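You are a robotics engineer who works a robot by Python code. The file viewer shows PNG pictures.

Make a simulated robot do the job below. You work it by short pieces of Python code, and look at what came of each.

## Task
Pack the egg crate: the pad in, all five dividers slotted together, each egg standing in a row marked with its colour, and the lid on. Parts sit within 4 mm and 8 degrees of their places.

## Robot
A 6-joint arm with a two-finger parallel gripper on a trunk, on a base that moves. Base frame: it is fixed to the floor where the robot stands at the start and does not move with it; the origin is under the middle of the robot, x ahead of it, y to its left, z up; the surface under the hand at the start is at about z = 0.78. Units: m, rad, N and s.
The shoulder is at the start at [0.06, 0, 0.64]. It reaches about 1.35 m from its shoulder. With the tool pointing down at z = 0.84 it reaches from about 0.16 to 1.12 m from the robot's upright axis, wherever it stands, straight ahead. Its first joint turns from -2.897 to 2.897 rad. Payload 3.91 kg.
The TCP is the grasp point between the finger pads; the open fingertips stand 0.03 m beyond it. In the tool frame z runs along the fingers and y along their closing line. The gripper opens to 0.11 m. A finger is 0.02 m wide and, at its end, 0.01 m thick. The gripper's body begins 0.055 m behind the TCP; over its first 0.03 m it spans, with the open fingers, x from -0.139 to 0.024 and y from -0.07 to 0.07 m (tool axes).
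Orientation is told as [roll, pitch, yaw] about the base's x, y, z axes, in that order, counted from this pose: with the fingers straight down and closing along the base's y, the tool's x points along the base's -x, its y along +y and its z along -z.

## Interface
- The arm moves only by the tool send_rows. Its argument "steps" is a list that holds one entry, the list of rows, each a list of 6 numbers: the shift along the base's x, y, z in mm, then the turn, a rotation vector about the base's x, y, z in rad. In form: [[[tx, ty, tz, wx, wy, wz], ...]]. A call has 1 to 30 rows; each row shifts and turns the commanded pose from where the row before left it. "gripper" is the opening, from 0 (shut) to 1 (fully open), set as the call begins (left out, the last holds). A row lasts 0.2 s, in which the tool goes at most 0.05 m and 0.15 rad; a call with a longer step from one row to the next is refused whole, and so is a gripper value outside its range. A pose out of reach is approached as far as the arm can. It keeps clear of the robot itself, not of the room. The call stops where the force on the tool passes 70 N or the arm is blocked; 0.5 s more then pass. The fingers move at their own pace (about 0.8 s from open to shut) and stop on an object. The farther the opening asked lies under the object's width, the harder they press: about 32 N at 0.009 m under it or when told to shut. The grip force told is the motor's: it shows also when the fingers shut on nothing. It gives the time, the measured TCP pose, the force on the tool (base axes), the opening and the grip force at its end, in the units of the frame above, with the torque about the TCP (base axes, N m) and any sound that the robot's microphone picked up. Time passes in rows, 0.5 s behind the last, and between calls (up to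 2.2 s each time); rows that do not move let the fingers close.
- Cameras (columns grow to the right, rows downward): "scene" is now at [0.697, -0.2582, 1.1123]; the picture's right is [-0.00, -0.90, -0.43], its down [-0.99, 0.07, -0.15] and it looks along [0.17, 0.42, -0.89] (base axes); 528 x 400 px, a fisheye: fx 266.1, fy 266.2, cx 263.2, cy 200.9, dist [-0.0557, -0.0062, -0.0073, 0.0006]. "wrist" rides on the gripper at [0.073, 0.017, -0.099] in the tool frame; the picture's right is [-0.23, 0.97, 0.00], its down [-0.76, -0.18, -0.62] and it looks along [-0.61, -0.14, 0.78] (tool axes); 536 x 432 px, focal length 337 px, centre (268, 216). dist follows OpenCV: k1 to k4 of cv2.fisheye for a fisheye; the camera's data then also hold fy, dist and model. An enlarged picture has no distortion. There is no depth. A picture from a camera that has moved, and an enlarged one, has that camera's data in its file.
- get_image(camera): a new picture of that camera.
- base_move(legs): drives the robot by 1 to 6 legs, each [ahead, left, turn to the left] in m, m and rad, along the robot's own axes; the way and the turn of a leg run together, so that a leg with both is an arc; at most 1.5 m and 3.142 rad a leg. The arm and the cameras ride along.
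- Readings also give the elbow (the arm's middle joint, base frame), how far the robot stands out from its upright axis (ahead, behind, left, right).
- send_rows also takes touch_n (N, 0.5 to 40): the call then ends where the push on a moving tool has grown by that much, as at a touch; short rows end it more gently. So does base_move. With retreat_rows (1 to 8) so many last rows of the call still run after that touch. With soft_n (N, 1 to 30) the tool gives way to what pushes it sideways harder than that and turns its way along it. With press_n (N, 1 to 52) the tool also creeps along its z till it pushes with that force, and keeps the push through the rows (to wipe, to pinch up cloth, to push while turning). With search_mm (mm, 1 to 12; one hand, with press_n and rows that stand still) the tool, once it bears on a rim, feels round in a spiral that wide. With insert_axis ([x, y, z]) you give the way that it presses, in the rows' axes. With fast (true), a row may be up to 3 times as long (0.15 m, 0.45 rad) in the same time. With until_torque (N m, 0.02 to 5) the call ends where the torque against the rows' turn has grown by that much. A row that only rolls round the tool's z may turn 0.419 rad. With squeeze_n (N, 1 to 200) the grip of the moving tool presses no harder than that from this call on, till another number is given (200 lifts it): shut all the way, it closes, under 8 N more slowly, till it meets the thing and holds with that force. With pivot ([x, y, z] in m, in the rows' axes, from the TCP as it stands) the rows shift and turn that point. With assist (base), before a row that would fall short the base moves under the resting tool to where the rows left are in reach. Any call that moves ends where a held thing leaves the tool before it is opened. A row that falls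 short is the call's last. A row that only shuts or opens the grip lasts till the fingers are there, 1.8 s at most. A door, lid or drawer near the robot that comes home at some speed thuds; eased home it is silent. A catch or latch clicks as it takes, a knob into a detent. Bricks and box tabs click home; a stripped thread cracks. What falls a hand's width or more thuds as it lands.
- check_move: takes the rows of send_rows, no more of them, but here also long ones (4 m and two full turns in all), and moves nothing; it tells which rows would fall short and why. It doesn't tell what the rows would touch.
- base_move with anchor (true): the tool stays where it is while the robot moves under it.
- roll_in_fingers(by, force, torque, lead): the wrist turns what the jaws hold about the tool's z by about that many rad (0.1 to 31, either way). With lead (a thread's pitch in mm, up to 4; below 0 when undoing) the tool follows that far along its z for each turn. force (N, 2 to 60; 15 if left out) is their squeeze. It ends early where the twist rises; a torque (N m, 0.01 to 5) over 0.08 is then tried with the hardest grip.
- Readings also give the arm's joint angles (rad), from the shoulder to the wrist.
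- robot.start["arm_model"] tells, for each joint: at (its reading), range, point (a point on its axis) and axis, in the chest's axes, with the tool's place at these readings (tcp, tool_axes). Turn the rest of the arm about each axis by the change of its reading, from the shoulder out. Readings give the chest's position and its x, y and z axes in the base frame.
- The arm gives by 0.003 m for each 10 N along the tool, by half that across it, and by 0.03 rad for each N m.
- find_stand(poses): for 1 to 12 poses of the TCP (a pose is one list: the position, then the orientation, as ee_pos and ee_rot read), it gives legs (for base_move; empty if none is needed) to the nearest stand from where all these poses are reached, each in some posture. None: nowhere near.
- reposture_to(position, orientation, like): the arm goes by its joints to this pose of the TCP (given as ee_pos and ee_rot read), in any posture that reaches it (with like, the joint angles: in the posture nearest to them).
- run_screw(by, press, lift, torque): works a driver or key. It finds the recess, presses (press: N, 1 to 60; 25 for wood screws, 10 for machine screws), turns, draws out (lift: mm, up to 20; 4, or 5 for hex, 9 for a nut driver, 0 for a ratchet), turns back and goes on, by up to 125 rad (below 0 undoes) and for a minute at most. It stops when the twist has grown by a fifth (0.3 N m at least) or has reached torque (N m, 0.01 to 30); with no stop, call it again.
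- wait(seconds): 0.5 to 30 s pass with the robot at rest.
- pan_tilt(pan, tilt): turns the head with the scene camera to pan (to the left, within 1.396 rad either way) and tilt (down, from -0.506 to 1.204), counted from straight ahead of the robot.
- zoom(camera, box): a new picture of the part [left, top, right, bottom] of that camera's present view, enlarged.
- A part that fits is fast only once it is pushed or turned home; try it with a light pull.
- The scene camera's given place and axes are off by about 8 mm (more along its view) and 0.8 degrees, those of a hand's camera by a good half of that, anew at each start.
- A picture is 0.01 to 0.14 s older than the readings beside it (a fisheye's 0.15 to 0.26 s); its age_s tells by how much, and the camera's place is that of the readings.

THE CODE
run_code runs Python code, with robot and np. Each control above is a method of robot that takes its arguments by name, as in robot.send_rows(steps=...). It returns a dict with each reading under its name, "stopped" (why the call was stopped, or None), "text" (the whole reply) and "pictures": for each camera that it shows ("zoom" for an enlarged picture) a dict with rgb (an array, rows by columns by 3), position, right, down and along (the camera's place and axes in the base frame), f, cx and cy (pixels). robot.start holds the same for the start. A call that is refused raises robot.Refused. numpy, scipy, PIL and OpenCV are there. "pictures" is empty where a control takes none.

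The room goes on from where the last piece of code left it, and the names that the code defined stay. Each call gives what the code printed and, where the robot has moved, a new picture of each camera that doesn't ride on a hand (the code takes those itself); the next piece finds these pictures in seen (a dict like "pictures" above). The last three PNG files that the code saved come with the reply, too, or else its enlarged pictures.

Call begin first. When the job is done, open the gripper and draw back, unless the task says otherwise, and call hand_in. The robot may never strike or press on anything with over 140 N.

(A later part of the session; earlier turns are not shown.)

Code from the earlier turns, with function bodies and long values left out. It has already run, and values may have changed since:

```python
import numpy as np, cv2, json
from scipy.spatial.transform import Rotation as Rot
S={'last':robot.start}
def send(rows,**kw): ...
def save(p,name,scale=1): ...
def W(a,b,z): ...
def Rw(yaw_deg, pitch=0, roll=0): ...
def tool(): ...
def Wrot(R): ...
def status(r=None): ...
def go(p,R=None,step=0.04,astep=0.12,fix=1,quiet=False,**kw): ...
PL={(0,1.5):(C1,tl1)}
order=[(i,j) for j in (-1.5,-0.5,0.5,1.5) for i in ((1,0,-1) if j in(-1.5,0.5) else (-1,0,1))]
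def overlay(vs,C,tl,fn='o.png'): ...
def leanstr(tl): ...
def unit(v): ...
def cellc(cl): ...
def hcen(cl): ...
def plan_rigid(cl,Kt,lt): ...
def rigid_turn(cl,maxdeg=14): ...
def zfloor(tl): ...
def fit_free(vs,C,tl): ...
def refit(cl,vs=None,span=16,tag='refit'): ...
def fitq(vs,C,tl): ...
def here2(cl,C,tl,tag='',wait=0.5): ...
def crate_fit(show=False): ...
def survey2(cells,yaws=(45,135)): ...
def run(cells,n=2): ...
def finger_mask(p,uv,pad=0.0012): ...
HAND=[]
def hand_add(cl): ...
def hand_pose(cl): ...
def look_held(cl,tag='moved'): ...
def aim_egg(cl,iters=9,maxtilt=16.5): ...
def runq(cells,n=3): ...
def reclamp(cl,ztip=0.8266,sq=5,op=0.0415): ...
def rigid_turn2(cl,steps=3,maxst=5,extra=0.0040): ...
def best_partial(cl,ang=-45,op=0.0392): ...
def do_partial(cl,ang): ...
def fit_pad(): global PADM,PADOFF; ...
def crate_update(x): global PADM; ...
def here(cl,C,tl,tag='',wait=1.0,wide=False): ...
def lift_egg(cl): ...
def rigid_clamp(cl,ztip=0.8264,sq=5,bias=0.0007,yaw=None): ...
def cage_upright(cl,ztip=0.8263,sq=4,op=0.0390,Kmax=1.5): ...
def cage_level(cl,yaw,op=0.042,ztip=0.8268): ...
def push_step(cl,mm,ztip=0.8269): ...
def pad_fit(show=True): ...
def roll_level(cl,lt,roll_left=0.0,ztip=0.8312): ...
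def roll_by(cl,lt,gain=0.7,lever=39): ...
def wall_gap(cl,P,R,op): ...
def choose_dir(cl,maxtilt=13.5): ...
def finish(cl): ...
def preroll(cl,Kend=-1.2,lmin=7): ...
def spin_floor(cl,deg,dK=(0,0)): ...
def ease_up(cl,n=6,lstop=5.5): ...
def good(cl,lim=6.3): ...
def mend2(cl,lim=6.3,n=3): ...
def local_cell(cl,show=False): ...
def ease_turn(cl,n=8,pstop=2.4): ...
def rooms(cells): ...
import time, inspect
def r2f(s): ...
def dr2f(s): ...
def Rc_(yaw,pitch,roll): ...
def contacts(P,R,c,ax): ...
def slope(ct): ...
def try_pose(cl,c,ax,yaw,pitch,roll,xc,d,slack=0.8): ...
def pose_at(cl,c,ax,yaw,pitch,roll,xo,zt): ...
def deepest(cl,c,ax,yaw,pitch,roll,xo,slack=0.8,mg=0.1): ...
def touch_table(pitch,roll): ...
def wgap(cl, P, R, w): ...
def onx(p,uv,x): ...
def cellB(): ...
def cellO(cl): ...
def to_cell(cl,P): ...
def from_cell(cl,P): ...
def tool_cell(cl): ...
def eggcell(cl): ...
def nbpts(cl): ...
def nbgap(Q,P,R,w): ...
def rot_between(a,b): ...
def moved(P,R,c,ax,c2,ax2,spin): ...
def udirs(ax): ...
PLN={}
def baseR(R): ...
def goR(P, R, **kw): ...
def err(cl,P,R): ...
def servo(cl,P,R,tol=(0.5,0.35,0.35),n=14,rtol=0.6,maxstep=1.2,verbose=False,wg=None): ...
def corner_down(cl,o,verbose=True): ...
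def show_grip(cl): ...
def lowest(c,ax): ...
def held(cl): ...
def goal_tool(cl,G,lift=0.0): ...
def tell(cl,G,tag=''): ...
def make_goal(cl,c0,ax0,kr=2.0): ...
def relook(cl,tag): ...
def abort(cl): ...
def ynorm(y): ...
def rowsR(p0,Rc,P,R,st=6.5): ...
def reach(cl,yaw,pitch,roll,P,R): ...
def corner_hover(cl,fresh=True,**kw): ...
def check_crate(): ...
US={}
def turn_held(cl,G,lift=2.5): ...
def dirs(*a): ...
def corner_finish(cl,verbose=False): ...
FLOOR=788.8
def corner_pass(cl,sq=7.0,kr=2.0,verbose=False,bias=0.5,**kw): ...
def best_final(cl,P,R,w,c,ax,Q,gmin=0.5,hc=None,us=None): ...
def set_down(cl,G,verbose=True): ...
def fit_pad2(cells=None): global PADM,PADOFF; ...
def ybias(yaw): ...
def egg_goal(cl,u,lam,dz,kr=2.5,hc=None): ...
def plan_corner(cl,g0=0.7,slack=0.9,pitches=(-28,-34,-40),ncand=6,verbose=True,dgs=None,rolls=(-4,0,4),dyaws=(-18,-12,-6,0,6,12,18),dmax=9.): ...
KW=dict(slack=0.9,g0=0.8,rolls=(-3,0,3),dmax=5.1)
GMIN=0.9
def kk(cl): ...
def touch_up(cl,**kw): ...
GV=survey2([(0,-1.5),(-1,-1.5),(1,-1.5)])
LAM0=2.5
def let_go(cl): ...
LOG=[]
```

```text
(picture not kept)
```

```python
def spin_held(cl,yaw_to,lift=10.5):
    hc=hcen(cl)-cellc(cl); c,ax,P,R=held(cl); y0=ynorm(Wrot(baseR(R))[0]); tilt=-unit(np.r_[R[:2,2],0])[:2]
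    G=dict(lam=2.0,dz=0,u=tilt,spin=0,hc=np.zeros(2),kr=0.0,floor=FLOOR)
    if not turn_held(cl,G,lift=lift): return False
    dev,dc,e=relook(cl,'raised'); c,ax,P,R=held(cl); y0=ynorm(Wrot(baseR(R))[0]); ang=yaw_to-y0; n=int(np.ceil(abs(ang)/4)); K=c-2.5*ax; Q=nbpts(cl); wg=S['r']['grip_width']*1000+2.8
    rows=[]; pp=P; g=nb=99
    for i in range(1,n+1):
        Z=Rot.from_rotvec([0,0,np.radians(ang*i/n)]).as_matrix(); Pi=K+Z@(P-K); g=min(g,wgap(cl,Pi,Z@R,wg)); nb=min(nb,nbgap(Q,Pi,Z@R,wg))
        rows.append(list(map(float,list(cellB().T@(Pi-pp))+[0,0,np.radians(ang/n)]))); pp=Pi
    m=(n+1)//2; big=[list(map(float,np.sum(rows[i:i+2],0))) for i in range(0,n,2)]; tx=robot.check_move(steps=[big])['text']
    print('   spin %.0f gap %.1f nb %.1f'%(ang,g,nb),tx[:200])
    if g<2 or nb<2.5 or not tx.startswith('every'): return False
    while rows:
        r=send(rows[:28]+([[0]*6]*2 if len(rows)<=28 else []),touch_n=3); rows=rows[28:]
        if r['stopped']: print('   touch while spinning'); status(); return False
    status(); relook(cl,'spun'); HAND[:]=HAND[-2:]; return True
def aim_goal(cl,kr):
    c,ax,P,R=held(cl); Q=nbpts(cl); Q=Q[Q[:,2]>822]; hc=hcen(cl)-cellc(cl)+ybias(Wrot(baseR(R))[0])
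    f=best_final(cl,P,R,S['r']['grip_width']*1000+3.0,c,ax,Q,hc=hc,gmin=GMIN-0.3); assert f is not None
    S['G']=dict(lam=f[1],dz=f[2],u=f[3],spin=f[4],hc=hc,kr=kr,floor=FLOOR); print('   goal lean',f[1],'dz',f[2],'dir',np.round(f[3],2),'spin',round(f[4]),'gap',round(f[5],1),'kr',round(kr,2))
def corner_pass(cl,sq=7.0,kr=2.0,verbose=False,bias=0.5,maxslope=20.2,**kw):
    S['cl']=cl; print('=====',cl)
    o=corner_hover(cl,**kw); cr,axr=eggcell(cl); hc=hcen(cl)-cellc(cl)+ybias(o['yaw'])
    if o['sl']>maxslope: print('   too steep'); abort(cl); return False
    K=(cr-2.5*axr)[:2]-hc; Kn=K/max(np.hypot(*K),1.5); y_=o['R'][:,1]; sft=-y_*bias*(Kn@y_[:2])
    g=wgap(cl,o['P']+sft,o['R'],o['op']+2.8); print('   K',np.round(K,2),'shift',np.round(sft,2),'gap',round(g,2))
    o['P']=o['P']+sft+[0,0,max(0,kw.get('g0',0.7)-0.4-g)]
    r=go(from_cell(cl,o['P']+[0,0,o['d']+3.5]),baseR(o['R']),step=0.003,touch_n=2,fix=0,quiet=True)
    if r['stopped'] or servo(cl,o['P']+[0,0,o['d']+1.5],o['R'],maxstep=2,verbose=verbose) is False: abort(cl); return False
    if not corner_down(cl,o,verbose):
        e,rv,et,p,Rt=err(cl,o['P'],o['R']); print('   touched with',np.round(et,2),'left')
        if et[2]<-1.0: abort(cl); return False
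    print('   err',np.round(err(cl,o['P'],o['R'])[2],2)); send([[0]*6]*9,gripper=0,squeeze_n=sq); status(); w0=S['r']['grip_width']
    HAND.clear(); hand_add(cl)
    send([list(cellB().T@np.r_[-0.45*Kn,1.0])+[0,0,0]]*2+[[0]*6]*2); status()
    if S['r']['grip_width']<w0-0.0009: print('   slips'); abort(cl); return False
    c,ax,P,R=held(cl); send([[0,0,float(np.clip(791.2-lowest(c,ax),0.3,1.5)),0,0,0]]+[[0]*6]*2)
    Cp,tlp=hand_pose(cl); PL[cl]=here2(cl,Cp,tlp,'lifted',0.5); HAND.clear(); hand_add(cl); show_grip(cl)
    if lowest(*eggcell(cl))<789.2: print('   not lifted'); return False
    if abs(ynorm(o['yaw'])+45)>30:
        if not spin_held(cl,-44): return False
    US[cl]=dirs(135); aim_goal(cl,kr)
    return corner_finish(cl,verbose)
def plan_side(cl,dg,pitches=(-39,),dyaws=(-6,0,6,12)):
    US[cl]=dirs(dg); PLN[cl]=plan_corner(cl,verbose=1,pitches=pitches,dgs=[dg],dyaws=dyaws,**KW); return PLN[cl]
check_crate()
plan_side((0,0.5),-45); plan_side((-1,0.5),-45); plan_side((0,-0.5),-45); plan_side((0,-1.5),-45); plan_side((-1,-0.5),45,(-32,-36),(-3,0,6))
```

```text
crate [ 2.5943 -0.0142 -0.0187] size 0.08 n 42 res 0.11
   crate moved [0.04 0.05] 0.04 deg
(0, 0.5) slope 18.9 yaw 141 pitch -39 roll 3 xc -5.0 d 2.5 w 39.1 gap 1.1 nb 8.9 | final lean 2.5 dz 0.3 dir -45 spin -7 gap 1.5
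(-1, 0.5) slope 17.2 yaw 135 pitch -39 roll 0 xc -3.0 d 3.5 w 39.5 gap 1.0 nb 9.6 | final lean 2.5 dz 0.3 dir -45 spin 0 gap 1.0
(0, -0.5) slope 17.4 yaw 141 pitch -39 roll 0 xc -3.0 d 3.0 w 39.3 gap 0.9 nb 6.3 | final lean 2.5 dz 0.3 dir -45 spin -5 gap 1.7
(0, -1.5) slope 15.7 yaw 141 pitch -39 roll 0 xc -4.0 d 4.0 w 40.0 gap 1.1 nb 6.1 | final lean 2.5 dz 0.3 dir -45 spin -5 gap 1.5
(-1, -0.5) slope 17.5 yaw 222 pitch -36 roll 0 xc -3.0 d 4.0 w 39.8 gap 0.9 nb 8.4 | final lean 2.5 dz 0.3 dir 45 spin 8 gap 1.0
at 4803 s; pictures: scene, o.png
```

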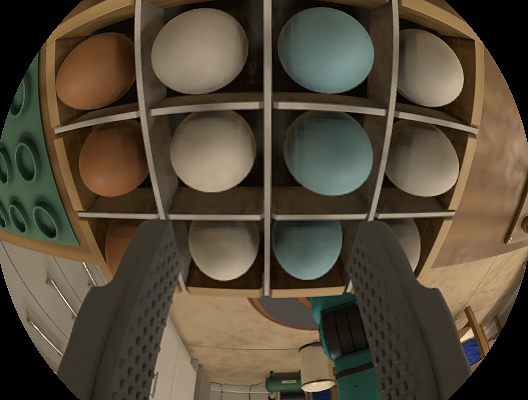

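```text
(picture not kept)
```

```python
touch_up((0,0.5),kr=2.55)
```

```text
last K [ 2.05 -1.87]
===== (0, 0.5)
   before (0, 0.5) off [ 5.5 -1.8] pole [-1.1  0.7] z 811.2 lean [16. -6.] = 17.4 fit 0.06 score 9.1
(0, 0.5) slope 19.3 yaw 141 pitch -39 roll 3 xc -4.0 d 3.5 w 39.2 gap 0.8 nb 9.0 | final lean 2.5 dz 0.3 dir -45 spin -1 gap 1.1
   hover err [ 0.3  0.  -0.9] [-0.2  0.1  0.1]
   K [ 1.8  -1.83] shift [ 0.04  0.06 -0.  ] gap 0.8
   err [-0.3  -0.04  0.14]
W [ 15.5  21.1 852.3] ypr [142.01 -38.93   3.02] F [-0.5  0.8  0.3] T [0.06 0.03 0.02] w 0.036 ff 6.6 stop None 
W [ 15.   21.7 853.4] ypr [141.99 -38.88   3.07] F [ 0.9  0.9 -0.4] T [-0.03  0.01  0.  ] w 0.036 ff 5.8 stop None 
   lifted (0, 0.5) off [ 4.6 -1. ] pole [-2.7  1.2] z 813.5 lean [17.6 -5.4] = 18.7 fit 0.06 score 7.1 in tool [17.8  0.3 39.1] w 0.036
   model width 38.7 read 36.0 slope 21.4 s [12.8 10.3] gap 2.1
   path gap 2.4 nb 4.7 rows 12
   raised (0, 0.5) off [ 3.  -0.2] pole [2.1 0. ] z 824.0 lean [ 2.2 -0.5] = 2.2 fit 0.09 score 8.6 in tool [18.   0.5 39.1] w 0.0357
      dev 1.0 deg 0.3 mm fit 0.08
   spin -190 gap 7.9 nb 4.5 every row is in reach
W [  4.3  29.6 866.4] ypr [-43.98 -23.04  -4.1 ] F [ 0.6 -0.1 -0.1] T [ 0.   -0.01 -0.01] w 0.0351 ff 8.4 stop None 
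   spun (0, 0.5) off [1.3 1.4] pole [2.1 1.1] z 823.6 lean [-1.8  0.8] = 2.0 fit 0.07 score 8.9 in tool [18.5  0.6 38.5] w 0.0351
      dev 0.3 deg 0.8 mm fit 0.07
Traceback (most recent call last):
  File "code248", line 1, in <module>
    touch_up((0,0.5),kr=2.55)
    ~~~~~~~~^^^^^^^^^^^^^^^^^
  File "code242", line 6, in touch_up
    t0=time.time(); k=dict(KW); k.update(kw); k.setdefault('kr',2.5); print('   last K',np.round(kk(cl),2)); ok=corner_pass(cl,sq=7.9,**k); print(ok,'K now',np.round(kk(cl)-ybias(Wrot(tool()[1])[0]),2),round(time.time()-t0)); return ok
                                                                                                                ~~~~~~~~~~~^^^^^^^^^^^^^^^
  File "code247", line 42, in corner_pass
    US[cl]=dirs(135); aim_goal(cl,kr)
                      ~~~~~~~~^^^^^^^
  File "code247", line 19, in aim_goal
    f=best_final(cl,P,R,S['r']['grip_width']*1000+3.0,c,ax,Q,hc=hc,gmin=GMIN-0.3); assert f is not None
                                                                                          ^^^^^^^^^^^^^
AssertionError
at 4841 s; pictures: scene, 15379_zoom.png, 15392_zoom.png, 15395_zoom.png
```

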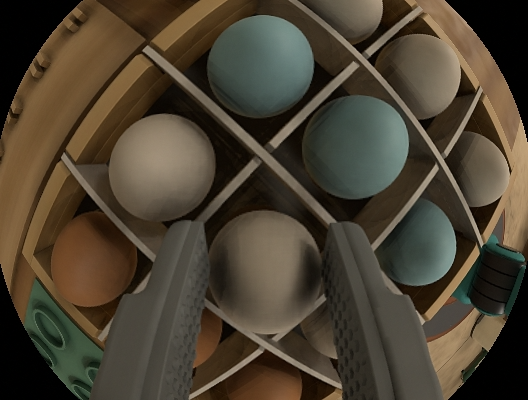

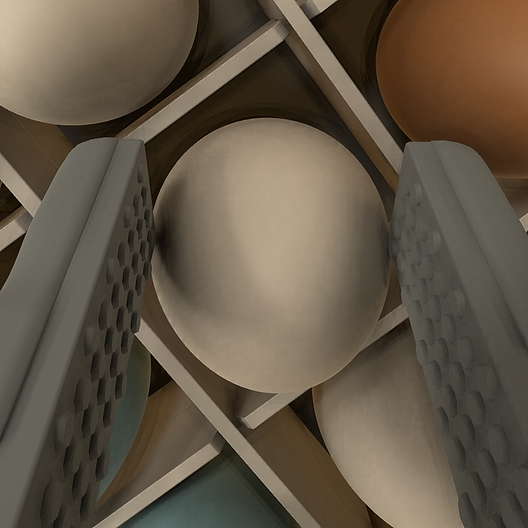

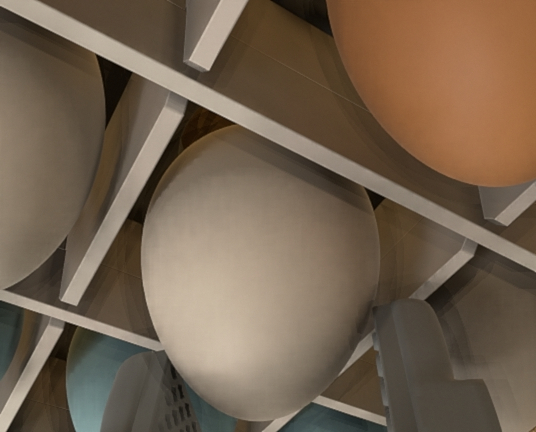

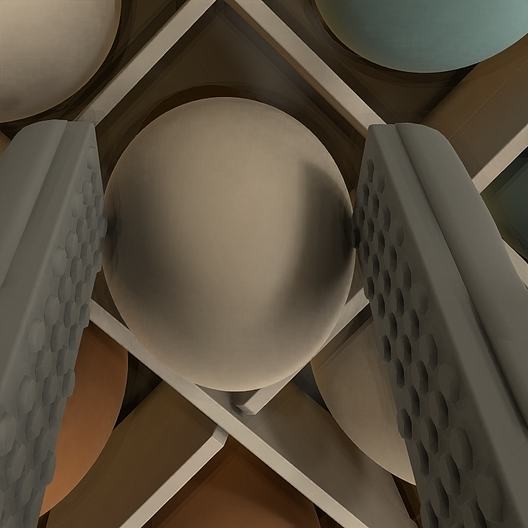

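```python
cl=(0,0.5); HAND[:]=HAND[-1:]
c,ax,P,R=held(cl); hc=hcen(cl)-cellc(cl)+ybias(-45); w=S['r']['grip_width']*1000; print(hc,w)
for lam in (2.5,3.5,5):
  for dz in (0.3,0.8,1.3):
    row=[]
    for spin in (-18,-12,-6,0,6,12,18):
        G=dict(lam=lam,dz=dz,u=dirs(135)[0],spin=spin,hc=hc,kr=2.55,floor=FLOOR); P2,R2=goal_tool(cl,G); row.append(round(wgap(cl,P2,R2,w+2.8+3.3),1))
    print(lam,dz,np.array(row))
```

```text
[1.4689 0.6784] 35.1
2.5 0.3 [-2.3 -2.1 -1.8 -1.3 -1.  -0.4 -1. ]
2.5 0.8 [-2.1 -1.8 -1.3 -1.1 -0.5 -0.3 -0.9]
2.5 1.3 [-1.7 -1.4 -1.2 -0.7 -0.4  0.2 -0.6]
3.5 0.3 [-2.  -1.8 -1.6 -1.1 -0.9 -0.3 -1.2]
3.5 0.8 [-1.9 -1.6 -1.2 -0.9 -0.4 -0.1 -1. ]
3.5 1.3 [-1.5 -1.2 -1.  -0.5 -0.2  0.3 -0.7]
5 0.3 [-1.7 -1.4 -1.3 -0.9 -0.6 -0.1 -1.3]
5 0.8 [-1.5 -1.3 -0.9 -0.6 -0.1  0.2 -1.3]
5 1.3 [-1.3 -0.9 -0.7 -0.3 -0.   0.4 -0.9]
at 4841 s; pictures: none, as the robot has not moved
```

```python
def any_goal(cl,gmin=0.7,kr=2.45):
    c,ax,P,R=held(cl); hc=hcen(cl)-cellc(cl)+ybias(Wrot(baseR(R))[0]); w=S['r']['grip_width']*1000; Q=nbpts(cl); Q=Q[Q[:,2]>822]
    for cost,lam,dz in sorted((lam+2.5*dz,lam,dz) for lam in (LAM0,3.5,5,6.5,8,10,12) for dz in (0.3,0.7,1.1)):
        best=None
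        for t in (135,147,159):
            u=dirs(t)[0]; k_=kr*0.707/abs(u).max()
            for spin in range(-18,19,3):
                c2,a2=egg_goal(cl,u,lam,0,kr=k_,hc=hc); c2[2]+=FLOOR+dz-lowest(c2,a2); P2,R2=moved(P,R,c,ax,c2,a2,spin); g=wgap(cl,P2,R2,w+2.8+3.3)
                sc=min(g,1.5)-0.02*(t-135)
                if g>=gmin and (best is None or sc>best[0]) and nbgap(Q,P2,R2,w+6)>1.5: best=(sc,g,dict(lam=lam,dz=dz,u=u,spin=spin,hc=hc,kr=k_,floor=FLOOR))
        if best: S['G']=best[2]; print('   goal',{k:np.round(v,2).tolist() for k,v in best[2].items()},'gap',round(best[1],1)); return
    raise AssertionError('no release pose')
any_goal(cl)
print(corner_finish(cl)); print(np.round(kk(cl)-ybias(-45),2))
```

```text
goal {'lam': 3.5, 'dz': 0.7, 'u': [-0.93, 0.36], 'spin': 15, 'hc': [1.47, 0.68], 'kr': 1.86, 'floor': 788.8} gap 0.7
   path gap 2.5 nb 6.0 rows 11
   turned (0, 0.5) off [2.2 1.6] pole [3.7 1. ] z 816.6 lean [-3.5  1.6] = 3.8 fit 0.06 score 8.6 in tool [18.4  0.5 38.7] w 0.035
      dev 0.6 deg 0.5 mm fit 0.06
   down lean [-3.3  1.3] K [-1.88  0.51] over floor 0.51 gap(open) 0.7 w 35.0 Fz -0.5
W [  3.4  30.4 855.7] ypr [-29.16 -24.5   -4.15] F [-0.8 -0.2 -0.7] T [-0.01 -0.02  0.04] w 0.0381 ff 0.0 stop None 
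   free (0, 0.5) off [1.4 1.9] pole [3.  0.3] z 812.2 lean [-4.  4.] = 5.7 fit 0.09 score 10.0
True
[-1.92  1.12]
at 4855 s; pictures: scene, o.png
```

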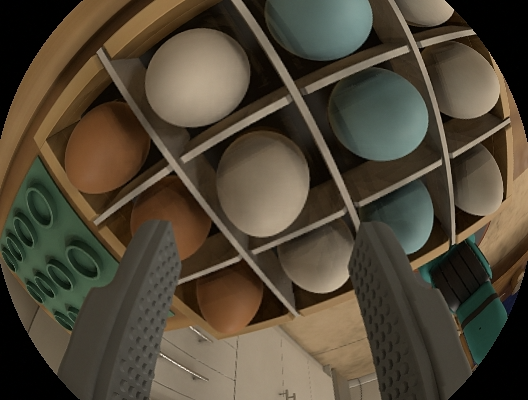

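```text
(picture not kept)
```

```python
def best_final(cl,P,R,w,c,ax,Q,gmin=0.5,hc=None,us=None):
    # judged in the pose of the release (hand at yaw -45), whatever the yaw of the pinch
    hc=hcen(cl)-cellc(cl); best=None
    for t in (135,147):
        u=dirs(t)[0]; c2,a2=egg_goal(cl,u,LAM0,0.7,kr=2.45*0.707/abs(u).max(),hc=hc); R1=moved(P,R,c,ax,c2,a2,0)[1]
        s0=45-np.degrees(np.arctan2(R1[1,1],R1[0,1]))
        for spin in s0+np.array([0,-6,6,12]):
            P2,R2=moved(P,R,c,ax,c2,a2,spin); g=wgap(cl,P2,R2,w+3.0)
            if g>=gmin and (best is None or g>best[0]): best=(g,u,(spin+180)%360-180)
    return None if best is None else (0,LAM0,0.3,best[1],best[2],best[0])
def aim_goal(cl,kr): any_goal(cl,kr=kr)
GMIN=1.1
plan_side((-1,0.5),-45); plan_side((0,-0.5),-45); plan_side((0,-1.5),-45); plan_side((-1,-0.5),45,(-32,-36),(-3,0,6))
for cl in [(-1,0.5),(0,-0.5)]:
    if not touch_up(cl,kr=2.5): break
```

```text
(-1, 0.5) slope 17.8 yaw 135 pitch -39 roll 0 xc -4.0 d 2.5 w 39.0 gap 0.9 nb 6.7 | final lean 2.5 dz 0.3 dir 147 spin -179 gap 2.1
(0, -0.5) slope 17.4 yaw 141 pitch -39 roll 0 xc -3.0 d 3.0 w 39.3 gap 0.9 nb 9.9 | final lean 2.5 dz 0.3 dir 147 spin 174 gap 1.6
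(0, -1.5) slope 16.4 yaw 141 pitch -39 roll 0 xc -4.0 d 3.5 w 39.7 gap 1.4 nb 6.4 | final lean 2.5 dz 0.3 dir 147 spin 173 gap 1.5
(-1, -0.5) slope 17.5 yaw 222 pitch -32 roll 0 xc -5.0 d 2.5 w 39.2 gap 0.8 nb 9.6 | final lean 2.5 dz 0.3 dir 135 spin 92 gap 1.4
   last K [ 1.85 -2.52]
===== (-1, 0.5)
   before (-1, 0.5) off [ 5.3 -3.5] pole [1.9 0.1] z 812.0 lean [ 8.  -8.7] = 11.9 fit 0.06 score 9.7
(-1, 0.5) slope 18.2 yaw 135 pitch -39 roll 0 xc -4.0 d 2.5 w 39.1 gap 1.2 nb 6.8 | final lean 2.5 dz 0.3 dir 135 spin -179 gap 1.8
   hover err [ 0.4  0.9 -0.2] [-0.3 -0.1  0.3]
   K [ 1.87 -2.54] shift [ 0.05  0.05 -0.  ] gap 1.03
   err [ 0.07 -0.08 -0.31]
W [-42.5  16.3 853.8] ypr [136.37 -39.15  -0.45] F [0.1 1.7 0.1] T [0.07 0.01 0.  ] w 0.0363 ff 8.1 stop None 
W [-42.4  17.1 854.6] ypr [136.29 -39.06  -0.31] F [-0.3 -0.1 -0.6] T [-0.01 -0.03  0.01] w 0.0363 ff 8.5 stop None 
   lifted (-1, 0.5) off [ 5.8 -3.3] pole [2.7 0.5] z 814.6 lean [ 7.5 -9.3] = 12.0 fit 0.03 score 7.2 in tool [17.5 -0.2 39.5] w 0.0363
   model width 38.8 read 36.3 slope 19.0 s [11.8 12.6] gap 2.5
   path gap 3.4 nb 10.7 rows 8
   raised (-1, 0.5) off [ 1.7 -0.7] pole [ 0.7 -0.1] z 823.4 lean [ 2.4 -1.4] = 2.8 fit 0.05 score 8.5 in tool [17.8  0.1 39.7] w 0.0363
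      dev 0.9 deg 0.8 mm fit 0.05
   spin -179 gap 9.1 nb 7.6 every row is in reach
W [-59.1  29.7 866.8] ypr [-44.06 -28.95   1.25] F [ 1.2 -0.3 -1.5] T [-0.01 -0.01  0.  ] w 0.0362 ff 8.2 stop None 
   spun (-1, 0.5) off [-0.2  0.7] pole [0.5 0.1] z 823.8 lean [-1.6  1.3] = 2.1 fit 0.05 score 8.3 in tool [18.4  0.2 39. ] w 0.0362
      dev 0.0 deg 1.0 mm fit 0.06
   goal {'lam': 2.5, 'dz': 0.3, 'u': [-0.71, 0.71], 'spin': -3, 'hc': [1.47, 0.81], 'kr': 2.5, 'floor': 788.8} gap 1.6
   path gap 3.3 nb 6.4 rows 3
   turned (-1, 0.5) off [1.8 2. ] pole [2.3 1.6] z 815.3 lean [-1.3  0.8] = 1.5 fit 0.06 score 8.0 in tool [18.3  0.2 38.8] w 0.0362
      dev 1.2 deg 0.6 mm fit 0.07
   down lean [-2.   1.6] K [-1.62  1.76] over floor 0.67 gap(open) 1.5 w 36.2 Fz 0.2
W [-57.2  31.1 856. ] ypr [-47.28 -29.38   1.03] F [-0.8 -0.1 -0.2] T [ 0.02 -0.01 -0.03] w 0.0412 ff 0.0 stop None 
   free (-1, 0.5) off [1.3 1.6] pole [2.5 0.8] z 812.2 lean [-2.7  1.8] = 3.3 fit 0.08 score 9.7
True K now [-2.02  1.87] 190
   last K [ 2.13 -2.15]
===== (0, -0.5)
   before (0, -0.5) off [ 6.3 -2.5] pole [3.3 0.4] z 812.0 lean [ 7.3 -7. ] = 10.2 fit 0.06 score 9.1
(0, -0.5) slope 19.5 yaw 141 pitch -39 roll 0 xc -4.0 d 1.5 w 38.5 gap 1.0 nb 10.1 | final lean 2.5 dz 0.3 dir 135 spin 174 gap 2.7
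   hover err [-0.1 -0.   0.3] [-0.2 -0.1  0.2]
   K [ 2.01 -2.5 ] shift [0.07 0.08 0.  ] gap 1.03
   err [0.23 0.06 0.3 ]
W [ 15.6 -37.3 854.1] ypr [141.52 -38.9    0.45] F [-0.8  0.2  0.5] T [0.01 0.07 0.03] w 0.0357 ff 8.4 stop None 
W [ 15.  -35.9 855.9] ypr [141.55 -38.84   0.39] F [-0.   0.1 -1.2] T [-0.01 -0.01  0.01] w 0.0353 ff 5.3 stop None 
   lifted (0, -0.5) off [ 5.7 -1.5] pole [1.8 0.6] z 813.7 lean [ 9.4 -5. ] = 10.7 fit 0.06 score 6.9 in tool [18.3  0.  40.4] w 0.0353
   model width 38.0 read 35.3 slope 20.8 s [13.9 12.8] gap 3.1
   path gap 4.0 nb 12.4 rows 7
   raised (0, -0.5) off [ 3.3 -0.8] pole [ 2.6 -0.3] z 824.1 lean [ 1.7 -1.2] = 2.1 fit 0.05 score 8.0 in tool [18.5  0.1 40.4] w 0.0353
      dev 0.3 deg 0.2 mm fit 0.06
   spin -187 gap 10.5 nb 6.8 every row is in reach
W [  1.6 -24.4 867.4] ypr [-43.78 -30.3   -2.35] F [ 0.7  0.8 -0.4] T [0.01 0.01 0.  ] w 0.0346 ff 8.7 stop None 
   spun (0, -0.5) off [2.9 0.4] pole [ 3.6 -0.3] z 823.1 lean [-1.8  1.7] = 2.5 fit 0.06 score 8.3 in tool [19.2  0.3 40. ] w 0.0346
      dev 0.6 deg 1.4 mm fit 0.05
   goal {'lam': 2.5, 'dz': 0.3, 'u': [-0.71, 0.71], 'spin': -3, 'hc': [1.33, 0.68], 'kr': 2.5, 'floor': 788.8} gap 1.5
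   path gap 3.3 nb 5.9 rows 3
   turned (0, -0.5) off [2.  2.5] pole [2.2 2. ] z 816.2 lean [-0.5  1.3] = 1.3 fit 0.05 score 8.1 in tool [19.   0.3 39.6] w 0.0346
      dev 1.4 deg 0.7 mm fit 0.05
   down lean [-1.6  1.6] K [-1.43  1.66] over floor 0.44 gap(open) 1.2 w 34.6 Fz -0.9
W [  0.6 -21.8 856.9] ypr [-46.86 -30.43  -2.11] F [ 0.1 -0.6  1. ] T [-0.02 -0.01  0.  ] w 0.0386 ff 0.1 stop None 
   free (0, -0.5) off [3.  3.5] pole [3.6 1.8] z 812.7 lean [-1.5  4.1] = 4.3 fit 0.08 score 9.8
True K now [-1.39  2.68] 209
at 4954 s; pictures: scene, o.png
```

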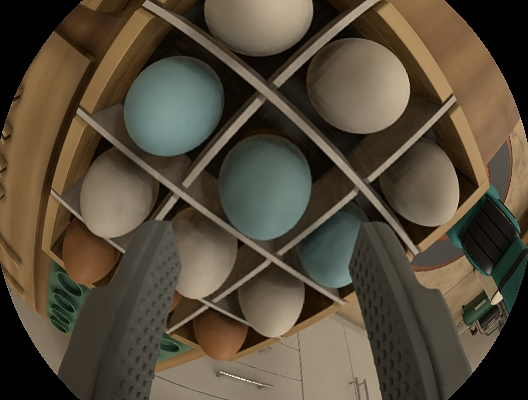

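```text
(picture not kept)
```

```python
for cl in [(-1,-0.5),(0,-1.5)]:
    ok=touch_up(cl,kr=2.45)
    if not ok: break
if ok: check_crate()
```

```text
last K [2.64 2.16]
===== (-1, -0.5)
   before (-1, -0.5) off [7.4 1.6] pole [ 3.7 -0.8] z 812.2 lean [8.8 5.8] = 10.6 fit 0.09 score 8.5
(-1, -0.5) slope 17.8 yaw 222 pitch -32 roll -3 xc -5.0 d 2.5 w 39.2 gap 1.0 nb 8.0 | final lean 2.5 dz 0.3 dir 147 spin 100 gap 1.1
   hover err [ 0.5  0.4 -0.1] [-0.  -0.2  0.1]
   K [2.28 1.98] shift [ 0. -0. -0.] gap 0.92
   err [-0.09  0.2  -0.25]
W [-42.  -23.  854.5] ypr [-136.77  -32.23   -3.27] F [-0.5 -0.5  0.1] T [0.01 0.03 0.03] w 0.0361 ff 7.9 stop None 
W [-42.7 -24.1 855.9] ypr [-136.78  -32.22   -3.25] F [-0.1 -0.  -1.4] T [ 0.04 -0.02 -0.01] w 0.0361 ff 7.3 stop None 
   lifted (-1, -0.5) off [6.9 0.2] pole [ 3.2 -2.3] z 814.7 lean [9.1 6.1] = 11.0 fit 0.06 score 6.5 in tool [16.6  0.4 39.6] w 0.0361
   model width 39.0 read 36.1 slope 18.7 s [12.1 11.2] gap 2.8
   path gap 3.1 nb 6.8 rows 7
   raised (-1, -0.5) off [ 4.1 -1. ] pole [ 3.7 -1.8] z 823.9 lean [1.1 1.9] = 2.2 fit 0.06 score 7.8 in tool [16.7  0.4 39.7] w 0.0361
      dev 0.7 deg 0.3 mm fit 0.06
   spin 94 gap 8.8 nb 7.9 every row is in reach
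W [-51.5 -29.  866.4] ypr [-43.85 -23.27  -1.37] F [ 0.3  0.6 -0.7] T [-0.02 -0.02  0.04] w 0.0361 ff 7.8 stop None 
   spun (-1, -0.5) off [ 4.3 -1.7] pole [ 5.1 -2.4] z 823.2 lean [-2.   1.8] = 2.7 fit 0.05 score 8.9 in tool [16.8  0.4 39.8] w 0.0361
      dev 0.7 deg 0.3 mm fit 0.05
   goal {'lam': 2.5, 'dz': 0.3, 'u': [-0.84, 0.54], 'spin': 9, 'hc': [1.33, 0.81], 'kr': 2.07, 'floor': 788.8} gap 1.1
   path gap 2.9 nb 4.7 rows 7
   turned (-1, -0.5) off [2.1 2.2] pole [2.9 1.6] z 815.4 lean [-1.9  1.3] = 2.3 fit 0.08 score 8.1 in tool [16.7  0.4 39.8] w 0.0361
      dev 0.1 deg 0.2 mm fit 0.11
   down lean [-1.8  1.3] K [-1.91  0.69] over floor 0.66 gap(open) 1.3 w 36.1 Fz -0.9
W [-53.2 -27.2 856.2] ypr [-34.51 -23.17  -1.86] F [ 0.3  0.8 -0.5] T [-0.03 -0.   -0.02] w 0.0398 ff 0.0 stop None 
   free (-1, -0.5) off [2.6 1.6] pole [ 3.5 -0.5] z 812.2 lean [-2.2  5.1] = 5.6 fit 0.08 score 9.6
True K now [-1.76  1.75] 245
   last K [ 1.93 -1.38]
===== (0, -1.5)
   before (0, -1.5) off [ 7.1 -1.5] pole [3.5 0.9] z 812.0 lean [ 8.7 -6. ] = 10.6 fit 0.09 score 9.0
(0, -1.5) slope 15.4 yaw 141 pitch -39 roll 0 xc -4.0 d 4.0 w 40.0 gap 1.1 nb 6.9 | final lean 2.5 dz 0.3 dir 147 spin 173 gap 1.1
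   hover err [-0.3  0.4  0.5] [-0.1  0.2  0.2]
   K [ 1.77 -1.58] shift [0.02 0.02 0.  ] gap 1.01
   err [-0.18  0.03  0.08]
W [ 15.9 -92.8 851.8] ypr [142.28 -39.11  -0.1 ] F [-0.3  1.   1. ] T [ 0.07 -0.01 -0.01] w 0.0366 ff 7.4 stop None 
W [ 14.7 -92.  853.2] ypr [142.23 -39.04  -0.01] F [-0.8 -0.1 -0.7] T [ 0.01 -0.01  0.  ] w 0.0366 ff 8.1 stop None 
   lifted (0, -1.5) off [ 5.6 -0.8] pole [2.3 1.2] z 815.3 lean [ 7.9 -4.8] = 9.3 fit 0.05 score 6.6 in tool [16.   0.4 38.1] w 0.0366
   model width 40.1 read 36.6 slope 15.6 s [10.7  9.9] gap 2.9
   path gap 3.6 nb 12.6 rows 6
   raised (0, -1.5) off [ 4.3 -0.1] pole [3.9 0.6] z 823.7 lean [ 1.  -1.7] = 1.9 fit 0.06 score 7.6 in tool [16. -0. 38.] w 0.0366
      dev 0.9 deg 0.4 mm fit 0.06
   spin -187 gap 7.1 nb 8.8 every row is in reach
W [ -0.3 -78.2 864.1] ypr [-43.66 -31.84  -1.78] F [ 0.5  0.  -0.3] T [ 0.01 -0.02 -0.02] w 0.0366 ff 7.7 stop None 
   spun (0, -1.5) off [3. 1.] pole [3.1 0.4] z 823.1 lean [-0.2  1.6] = 1.6 fit 0.05 score 7.5 in tool [16.8  0.1 37.4] w 0.0366
      dev 0.5 deg 0.7 mm fit 0.05
   goal {'lam': 2.5, 'dz': 0.3, 'u': [-0.84, 0.54], 'spin': 3, 'hc': [1.2, 0.68], 'kr': 2.07, 'floor': 788.8} gap 1.3
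   path gap 3.0 nb 7.2 rows 4
   turned (0, -1.5) off [3.7 1.8] pole [4.5 1.1] z 815.2 lean [-1.8  1.7] = 2.5 fit 0.05 score 7.5 in tool [16.8  0.  37.5] w 0.0366
      dev 0.5 deg 0.3 mm fit 0.06
   down lean [-2.   1.5] K [-1.41  0.89] over floor 0.36 gap(open) 1.2 w 36.6 Fz -1.1
W [ -0.1 -78.1 853.4] ypr [-41.57 -32.71   0.08] F [-0.1 -0.  -0.3] T [-0.03 -0.01 -0.03] w 0.0406 ff 0.0 stop None 
   free (0, -1.5) off [3.8 2.1] pole [5.6 0.3] z 812.2 lean [-4.3  4.4] = 6.1 fit 0.06 score 9.5
True K now [-1.37  1.3 ] 222
crate [ 2.4751  0.0542 -0.0187] size 0.06 n 42 res 0.12
   crate moved [-0.08  0.12] 0.04 deg
at 5066 s; pictures: scene, o.png
```

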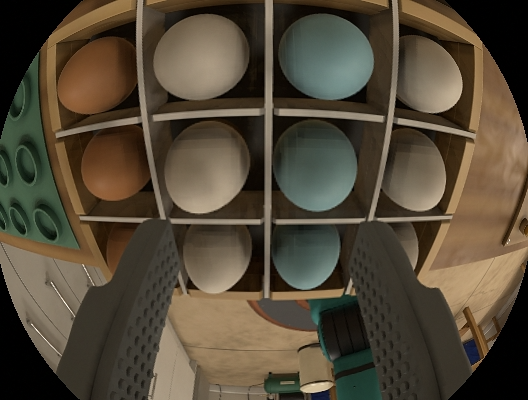

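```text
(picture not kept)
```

```python
t0=time.time()
go(W(0,0,0.90),Rw(0),fix=0,quiet=True,gripper=0.8)
GV=survey2(order); print({c_:round(PL[c_][0][2]*1000,1) for c_ in sorted(PL)}); print(time.time()-t0)
```

```text
(-1, -1.5) lean [-3.   2.6] = 4.0 | in crate [-1.1  2.1] = 2.3 | K [-1.7  1. ] 2.0 fit 0.08
(-1, -0.5) lean [0.3 7.2] = 7.3 | in crate [0.4 4. ] = 4.1 | K [-0.8  2.4] 2.53 fit 0.06
(-1, 0.5) lean [-5.1  1.2] = 5.2 | in crate [-1.7  2.4] = 2.9 | K [-2.4  1.5] 2.8 fit 0.07
(-1, 1.5) lean [-6.4  4.3] = 7.7 | in crate [-1.   2.8] = 2.9 | K [-1.6  1.5] 2.21 fit 0.07
(0, -1.5) lean [-4.4  4.9] = 6.7 | in crate [-0.8  2.7] = 2.8 | K [-1.2  1.5] 1.88 fit 0.06
(0, -0.5) lean [-2.4  4.7] = 5.3 | in crate [-0.6  3.8] = 3.9 | K [-1.4  2.6] 3.01 fit 0.07
(0, 0.5) lean [-5.2  4.1] = 6.7 | in crate [-1.1  2.4] = 2.6 | K [-1.7  1.3] 2.11 fit 0.06
(0, 1.5) lean [ 9.5 -5.8] = 11.2 | in crate [ 4.2 -1.7] = 4.5 | K [ 1.6 -1.6] 2.22 fit 0.05
(1, -1.5) lean [-5.8  7.9] = 9.9 | in crate [-1.4  3.8] = 4.0 | K [-1.7  2.3] 2.87 fit 0.07
(1, -0.5) lean [-5.   0.6] = 5.1 | in crate [-1.9  1.2] = 2.3 | K [-2.4  0.7] 2.52 fit 0.08
(1, 0.5) lean [-4.1  1.4] = 4.3 | in crate [-1.7  1.4] = 2.2 | K [-2.4  0.8] 2.56 fit 0.08
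(1, 1.5) lean [-3.8  1.8] = 4.2 | in crate [-1.4  2.5] = 2.8 | K [-2.3  1.8] 2.91 fit 0.07
{(-1, -1.5): np.float64(812.1), (-1, -0.5): np.float64(812.1), (-1, 0.5): np.float64(812.1), (-1, 1.5): np.float64(812.0), (0, -1.5): np.float64(812.1), (0, -0.5): np.float64(812.1), (0, 0.5): np.float64(812.1), (0, 1.5): np.float64(811.9), (1, -1.5): np.float64(812.0), (1, -0.5): np.float64(812.1), (1, 0.5): np.float64(812.1), (1, 1.5): np.float64(812.1)}
294.5637230873108
at 5128 s; pictures: scene, o.png
```

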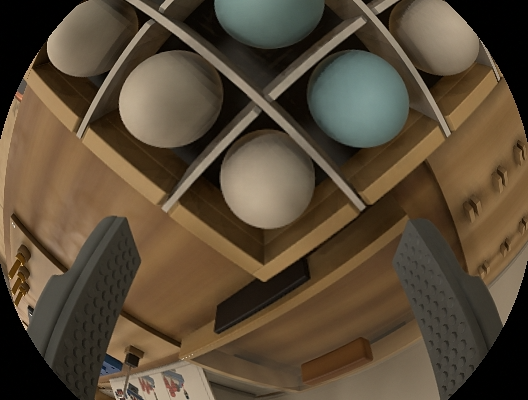

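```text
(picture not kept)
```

```python
KT={}
def any_goal(cl,gmin=0.7,kr=2.45):
    c,ax,P,R=held(cl); hc=hcen(cl)-cellc(cl)+ybias(Wrot(baseR(R))[0]); w=S['r']['grip_width']*1000; Q=nbpts(cl); Q=Q[Q[:,2]>822]
    for cost,lam,dz in sorted((lam+2.5*dz,lam,dz) for lam in (LAM0,3.5,5,6.5,8,10,12) for dz in (0.3,0.7,1.1)):
        best=None
        for t in ((147,135,159) if cl not in KT else (KT[cl][0],)):
            u=dirs(t)[0]; k_=kr*0.707/abs(u).max() if cl not in KT else KT[cl][1]
            for spin in range(-18,19,3):
                c2,a2=egg_goal(cl,u,lam,0,kr=k_,hc=hc); c2[2]+=FLOOR+dz-lowest(c2,a2); P2,R2=moved(P,R,c,ax,c2,a2,spin); g=wgap(cl,P2,R2,w+2.8+3.3)
                sc=min(g,1.5)-0.02*abs(t-147)-0.005*abs(spin)
                if g>=gmin and (best is None or sc>best[0]) and nbgap(Q,P2,R2,w+6)>1.5: best=(sc,g,dict(lam=lam,dz=dz,u=u,spin=spin,hc=hc,kr=k_,floor=FLOOR))
        if best: S['G']=best[2]; print('   goal',{k:np.round(v,2).tolist() for k,v in best[2].items()},'gap',round(best[1],1)); return
    raise AssertionError('no release pose')
goR(W(0,0,0.905),Rw(90)); goR(W(0,0,0.905),Rw(0))
plan_side((0,1.5),-45)
for cl in [(1,-1.5),(-1,1.5),(-1,-0.5)]: plan_side(cl,135,(-34,-39),(-12,-6,0,6))
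```

```text
(0, 1.5) slope 17.4 yaw 141 pitch -39 roll 3 xc -4.0 d 3.0 w 39.4 gap 1.0 nb 6.3 | final lean 2.5 dz 0.3 dir 135 spin 172 gap 1.9
(1, -1.5) slope 15.7 yaw 309 pitch -34 roll 0 xc -3.0 d 4.0 w 40.0 gap 0.9 nb 11.8 | final lean 2.5 dz 0.3 dir 135 spin 5 gap 1.6
(-1, 1.5) slope 14.9 yaw 315 pitch -39 roll 3 xc -3.0 d 4.5 w 40.3 gap 1.6 nb 8.0 | final lean 2.5 dz 0.3 dir 135 spin -1 gap 1.8
(-1, -0.5) slope 18.8 yaw 309 pitch -39 roll 0 xc -3.0 d 3.0 w 39.6 gap 1.0 nb 7.1 | final lean 2.5 dz 0.3 dir 135 spin 5 gap 1.9
at 5134 s; pictures: scene
```

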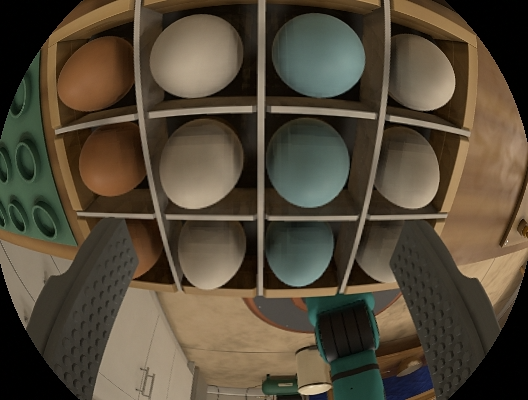

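```python
KT[(0,1.5)]=(145,2.25); KT[(-1,1.5)]=(143,2.05); KT[(1,-1.5)]=(138,2.65); KT[(-1,-0.5)]=(150,2.2)
for cl in [(0,1.5),(-1,1.5)]:
    ok=touch_up(cl)
    if not ok: break
```

```text
last K [ 1.57 -1.57]
===== (0, 1.5)
   before (0, 1.5) off [ 4.2 -1.4] pole [0.2 0.9] z 812.0 lean [ 9.7 -5.5] = 11.3 fit 0.06 score 7.8
(0, 1.5) slope 17.1 yaw 141 pitch -39 roll 3 xc -4.0 d 3.0 w 39.5 gap 0.9 nb 6.2 | final lean 2.5 dz 0.3 dir 135 spin 172 gap 1.7
   hover err [ 0.9 -0.7 -0.2] [-0.1  0.1 -0. ]
   K [ 1.71 -1.45] shift [ 0.02  0.02 -0.  ] gap 0.91
   err [0.32 0.11 0.56]
W [ 14.4  76.8 851.8] ypr [142.25 -39.37   2.8 ] F [-0.4  0.   0.9] T [ 0.05  0.02 -0.03] w 0.0362 ff 7.5 stop None 
W [ 14.5  77.8 853.7] ypr [142.24 -39.35   2.82] F [-0.  -0.4 -0.4] T [-0.04 -0.01  0.04] w 0.0362 ff 8.0 stop None 
   lifted (0, 1.5) off [ 2.9 -0.8] pole [-1.1  1.1] z 815.5 lean [ 9.7 -4.6] = 10.8 fit 0.05 score 6.0 in tool [16.   0.6 38.4] w 0.0362
   model width 39.9 read 36.2 slope 15.4 s [10.5 10.6] gap 3.2
   path gap 3.8 nb 10.5 rows 7
   raised (0, 1.5) off [ 1.6 -0.4] pole [ 1.5 -4.2] z 819.9 lean [0.3 9.2] = 9.2 fit 0.09 score 7.5 in tool [17.9 -0.  41.1] w 0.0362
      dev 10.5 deg 3.2 mm fit 0.04
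   spin -188 gap 7.4 nb 6.7 every row is in reach
W [ -3.1  87.5 864.2] ypr [-44.08 -30.47  -0.06] F [-0.   0.6 -1.4] T [ 0.    0.   -0.01] w 0.0362 ff 8.0 stop None 
   spun (0, 1.5) off [0.2 0.1] pole [ 0.3 -0.8] z 822.8 lean [-0.3  2.2] = 2.2 fit 0.05 score 7.6 in tool [16.9  0.1 37.9] w 0.0362
      dev 6.1 deg 1.7 mm fit 0.05
   goal {'lam': 2.5, 'dz': 0.3, 'u': [-0.82, 0.57], 'spin': 3, 'hc': [1.6, 0.68], 'kr': 2.25, 'floor': 788.8} gap 1.7
   path gap 3.3 nb 8.7 rows 5
   turned (0, 1.5) off [0.9 2.6] pole [ 1.6 -0.2] z 816.8 lean [-1.9  6.8] = 7.1 fit 0.05 score 6.9 in tool [16.8  0.1 37.9] w 0.0362
      dev 5.6 deg 1.4 mm fit 0.06
   again (0, 1.5) off [0.9 2.6] pole [ 1.6 -0.3] z 816.8 lean [-1.8  6.9] = 7.1 fit 0.06 score 6.9 in tool [16.8  0.1 37.9] w 0.0362
      dev 0.1 deg 0.1 mm fit 0.06
   path gap 2.4 nb 5.4 rows 5
   down lean [-2.1  1.6] K [-1.4   1.48] over floor 0.02 gap(open) 0.8 w 36.0 Fz 0.9
W [ -3.8  88.8 853.4] ypr [-42.2  -31.51   1.72] F [0.2 0.4 0.3] T [-0.   -0.02  0.  ] w 0.0391 ff 0.0 stop None 
   free (0, 1.5) off [0.9 2.5] pole [2.4 1.3] z 812.7 lean [-3.8  3.1] = 4.9 fit 0.11 score 9.8
True K now [-1.49  1.78] 288
   last K [-1.6   1.51]
===== (-1, 1.5)
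   before (-1, 1.5) off [0.4 1.5] pole [ 2.9 -0.6] z 812.2 lean [-6.1  5.1] = 8.0 fit 0.1 score 9.7
(-1, 1.5) slope 15.9 yaw 315 pitch -39 roll 3 xc -3.0 d 4.0 w 40.1 gap 1.7 nb 8.4 | final lean 2.5 dz 0.3 dir 135 spin -1 gap 1.8
   hover err [-1.6  1.2 -0.3] [-0.1 -0.1  0.1]
   K [-1.8   1.63] shift [0.01 0.01 0.  ] gap 1.64
   err [ 0.25  0.37 -0.29]
W [-66.   92.4 851.9] ypr [-44.17 -39.01   3.27] F [ 0.2 -0.  -0.2] T [ 0.03 -0.01  0.01] w 0.0365 ff 7.5 stop None 
W [-65.3  91.9 853.7] ypr [-44.18 -38.99   3.28] F [ 0.4  0.3 -1.3] T [-0.02  0.02 -0.01] w 0.0365 ff 7.4 stop None 
   lifted (-1, 1.5) off [0.2 0.9] pole [ 2.5 -2. ] z 814.7 lean [-5.5  7.1] = 9.0 fit 0.06 score 5.4 in tool [15.8 -0.5 38.2] w 0.0365
   model width 40.1 read 36.5 slope 17.0 s [ 8.9 11.7] gap 3.6
   goal {'lam': 2.5, 'dz': 0.3, 'u': [-0.8, 0.6], 'spin': -9, 'hc': [1.6, 0.81], 'kr': 2.05, 'floor': 788.8} gap 1.3
   path gap 3.1 nb 8.3 rows 8
   turned (-1, 1.5) off [1.9 1.5] pole [3.3 1.5] z 815.3 lean [-3.3  0. ] = 3.3 fit 0.1 score 7.2 in tool [16.   0.3 38.3] w 0.0365
      dev 1.9 deg 0.9 mm fit 0.10
   again (-1, 1.5) off [1.9 1.5] pole [3.3 1.5] z 815.3 lean [-3.3 -0. ] = 3.3 fit 0.1 score 7.2 in tool [16.   0.3 38.3] w 0.0365
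      dev 1.0 deg 0.4 mm fit 0.10
   path gap 2.9 nb 7.8 rows 3
   touch lean [-2.2  1.5] K [-1.1   0.83] over floor 0.02 gap(open) 0.9 w 36.5 Fz 0.4
W [-61.3  89.  853.1] ypr [-53.17 -32.85   3.44] F [-0.3 -0.7  0. ] T [0.   0.   0.03] w 0.0405 ff 0.0 stop None 
   free (-1, 1.5) off [0.6 1.9] pole [ 2.6 -0.6] z 812.2 lean [-4.9  5.9] = 7.7 fit 0.1 score 9.4
True K now [-1.69  1.94] 186
at 5236 s; pictures: scene, o.png
```

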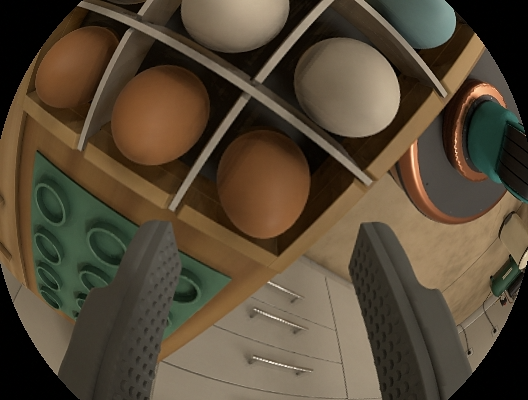

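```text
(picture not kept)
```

```python
def set_down(cl,G,verbose=True):
    def errs(lift):
        P2,R2=goal_tool(cl,G,lift); c,ax,P,R=held(cl); loc=(c-2.5*ax-P)@R
        e=(P2+R2@loc)-(P+R@loc); rv=Rot.from_matrix(R2@R.T).as_rotvec(); return e,rv,np.degrees(np.linalg.norm(rv)),R@loc
    n=0
    for cyc in range(7):
        for i in range(14):
            e,rv,an,arm=errs(1.0)
            if np.hypot(*e[:2])<0.35+0.01*i and abs(e[2])<0.5 and an<0.8: break
            g=0.7 if i<2 else 0.5; d=e*g; d=d*min(1,1.0/np.linalg.norm(d)); rv=rv*g*(an>0.55); d=d-np.cross(rv,arm)
            r=send([list(cellB().T@d)+list(cellB().T@rv),[0]*6,[0]*6],touch_n=2); n+=1
            if r['stopped']: tell(cl,G,'touch high'); send([[0,0,0.6,0,0,0],[0]*6,[0]*6])
        for i in range(5):
            e,rv,an,arm=errs(0.0)
            if e[2]>-0.4 or np.hypot(*e[:2])>0.6: break
            r=send([[0,0,max(e[2]*0.6,-0.6),0,0,0],[0]*6,[0]*6],touch_n=2); n+=1
            if r['stopped']: tell(cl,G,'touch'); break
        e,rv,an,arm=errs(0.0); er=-e[:2]@G['u']
        if verbose: print('     cycle',cyc,np.round(e,2),round(an,2))
        if np.hypot(*e[:2])<0.42+0.03*cyc and -0.3-0.03*cyc<er<0.3 and e[2]>-0.55: break
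    tell(cl,G,'down(%d)'%n)
KT[(-1,1.5)]=(140,2.15)
for cl in [(1,-1.5),(-1,-0.5),(-1,1.5)]:
    ok=touch_up(cl)
    if not ok: break
```

```text
last K [-1.7   2.31]
===== (1, -1.5)
   before (1, -1.5) off [3.  4.1] pole [5.6 1.4] z 812.2 lean [-6.2  6.6] = 9.1 fit 0.08 score 9.8
(1, -1.5) slope 16.1 yaw 309 pitch -34 roll 0 xc -3.0 d 3.5 w 39.8 gap 1.0 nb 12.1 | final lean 2.5 dz 0.3 dir 147 spin 5 gap 1.6
   hover err [-1.3  0.1 -0.1] [ 0.2  0.2 -0.1]
   K [-2.02  2.29] shift [ 0.02  0.01 -0.  ] gap 0.9
   err [ 0.38  0.16 -0.33]
W [ 53.3 -73.6 853.4] ypr [-49.85 -34.05   0.01] F [0.9 0.4 0.6] T [-0.01 -0.   -0.01] w 0.0357 ff 7.5 stop None 
W [ 54.9 -74.1 855.1] ypr [-49.85 -34.02  -0.02] F [-0.5  0.7 -0.1] T [0.02 0.02 0.04] w 0.0357 ff 7.7 stop None 
   lifted (1, -1.5) off [3.6 3.6] pole [6.2 0.7] z 815.3 lean [-6.4  6.9] = 9.5 fit 0.08 score 8.0 in tool [16.2 -0.1 38.6] w 0.0357
   model width 39.7 read 35.7 slope 16.4 s [10.9 10.5] gap 3.3
   goal {'lam': 2.5, 'dz': 0.3, 'u': [-0.74, 0.67], 'spin': 6, 'hc': [1.2, 0.54], 'kr': 2.65, 'floor': 788.8} gap 1.7
   path gap 3.3 nb 16.3 rows 7
   turned (1, -1.5) off [3.2 3.3] pole [3.7 2.7] z 814.6 lean [-1.3  1.6] = 2.0 fit 0.08 score 7.9 in tool [16.2 -0.1 38.6] w 0.0357
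      dev 0.2 deg 0.1 mm fit 0.08
   touch lean [-1.9  1.6] K [-2.26  1.76] over floor 0.14 gap(open) 1.6 w 35.7 Fz 0.0
   down(6) lean [-1.9  1.6] K [-2.26  1.76] over floor 0.14 gap(open) 1.6 w 35.7 Fz 0.0
W [ 57.  -78.7 854.2] ypr [-43.66 -27.08  -0.29] F [-0.3  0.1  0.2] T [-0.03 -0.01  0.  ] w 0.0409 ff 0.1 stop None 
   free (1, -1.5) off [3.4 3.7] pole [4.1 2.6] z 812.2 lean [-1.7  2.6] = 3.1 fit 0.07 score 9.7
True K now [-1.87  2.04] 172
   last K [-0.76  2.42]
===== (-1, -0.5)
   before (-1, -0.5) off [3.6 2.7] pole [ 3.7 -0.4] z 812.2 lean [-0.1  7.5] = 7.5 fit 0.11 score 9.4
(-1, -0.5) slope 19.3 yaw 309 pitch -39 roll 0 xc -3.0 d 2.5 w 39.4 gap 1.2 nb 7.2 | final lean 2.5 dz 0.3 dir 135 spin 5 gap 1.8
   hover err [-0.5  0.7  0.3] [ 0.1 -0.   0. ]
   K [-0.73  2.74] shift [-0.16 -0.13  0.  ] gap 1.16
   err [-0.03  0.12  0.15]
W [-59.9 -16.4 853.3] ypr [-50.13 -39.01   0.33] F [-0.3 -0.5  0.6] T [-0.    0.01 -0.01] w 0.0356 ff 6.2 stop None 
W [-59.4 -17.3 855.1] ypr [-50.14 -38.98   0.32] F [ 0.5 -0.9 -0.1] T [ 0.01  0.02 -0.03] w 0.0356 ff 6.8 stop None 
   lifted (-1, -0.5) off [3.4 1.4] pole [ 3.9 -2.9] z 814.7 lean [-1.2 10.2] = 10.3 fit 0.04 score 7.4 in tool [17.  -0.9 39.2] w 0.0356
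   model width 39.3 read 35.6 slope 20.2 s [ 9.7 13.8] gap 2.7
   goal {'lam': 2.5, 'dz': 0.3, 'u': [-0.87, 0.5], 'spin': 0, 'hc': [1.33, 0.81], 'kr': 2.2, 'floor': 788.8} gap 1.3
   path gap 3.2 nb 9.0 rows 7
   turned (-1, -0.5) off [3.  0.3] pole [4.  0.1] z 815.6 lean [-2.2  0.5] = 2.3 fit 0.06 score 7.8 in tool [17.  -0.7 39.1] w 0.0356
      dev 0.9 deg 0.2 mm fit 0.06
   touch lean [-2.2  1. ] K [-2.1   0.92] over floor 0.14 gap(open) 1.2 w 35.4 Fz 1.1
   down(29) lean [-2.2  1. ] K [-2.1   0.92] over floor 0.14 gap(open) 1.2 w 35.4 Fz 1.1
W [-61.4 -24.9 854.5] ypr [-54.17 -32.56   7.79] F [0.3 0.4 0.8] T [-0.01 -0.03 -0.01] w 0.0399 ff 0.0 stop None 
   free (-1, -0.5) off [2.4 2.1] pole [3.6 0.4] z 812.2 lean [-3.   4.2] = 5.1 fit 0.1 score 9.6
True K now [-1.92  2.24] 266
   last K [-1.49  2.04]
===== (-1, 1.5)
   before (-1, 1.5) off [0.5 2.1] pole [ 2.7 -0.8] z 812.2 lean [-5.2  6.8] = 8.6 fit 0.09 score 9.5
(-1, 1.5) slope 15.5 yaw 315 pitch -39 roll 0 xc -3.0 d 4.0 w 40.1 gap 1.1 nb 9.3 | final lean 2.5 dz 0.3 dir 135 spin 0 gap 1.4
   hover err [-0.4  0.8 -0.6] [-0.3  0.3 -0. ]
   K [-1.71  2.11] shift [-0.04 -0.04  0.  ] gap 1.07
   err [-0.34  0.18  0.15]
W [-64.   94.  851.5] ypr [-43.92 -39.06   0.04] F [-0.5 -0.9  0.3] T [-0.01 -0.05 -0.02] w 0.0364 ff 8.3 stop None 
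W [-62.7  93.1 853.9] ypr [-43.91 -39.     0.04] F [-0.1  0.6  0. ] T [ 0.05 -0.02  0.02] w 0.0364 ff 8.1 stop None 
   lifted (-1, 1.5) off [0.7 1.3] pole [ 2.9 -2.1] z 815.4 lean [-5.2  8.3] = 9.8 fit 0.07 score 5.6 in tool [16.2 -0.4 37.3] w 0.0364
   model width 40.3 read 36.4 slope 15.8 s [ 8.8 10.5] gap 3.1
   goal {'lam': 2.5, 'dz': 0.3, 'u': [-0.77, 0.64], 'spin': -3, 'hc': [1.6, 0.81], 'kr': 2.15, 'floor': 788.8} gap 0.9
   path gap 2.6 nb 7.0 rows 7
   turned (-1, 1.5) off [0.7 2. ] pole [1.7 1.7] z 814.2 lean [-2.4  0.7] = 2.5 fit 0.08 score 6.7 in tool [16.2  0.3 37.3] w 0.0364
      dev 1.1 deg 0.9 mm fit 0.08
   down(3) lean [-2.3  1.3] K [-1.44  1.43] over floor 0.13 gap(open) 0.8 w 36.4 Fz 0.1
W [-60.6  88.4 852.8] ypr [-48.47 -31.69   3.06] F [-0.3  1.1 -0.1] T [-0.04  0.03  0.  ] w 0.0395 ff 0.0 stop None 
   free (-1, 1.5) off [1.1 2.7] pole [2.8 0.6] z 812.7 lean [-4.1  5.1] = 6.6 fit 0.1 score 9.3
True K now [-1.21  2.86] 151
at 5357 s; pictures: scene, o.png
```

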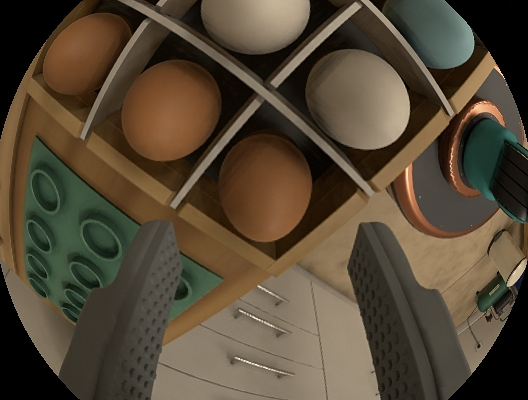

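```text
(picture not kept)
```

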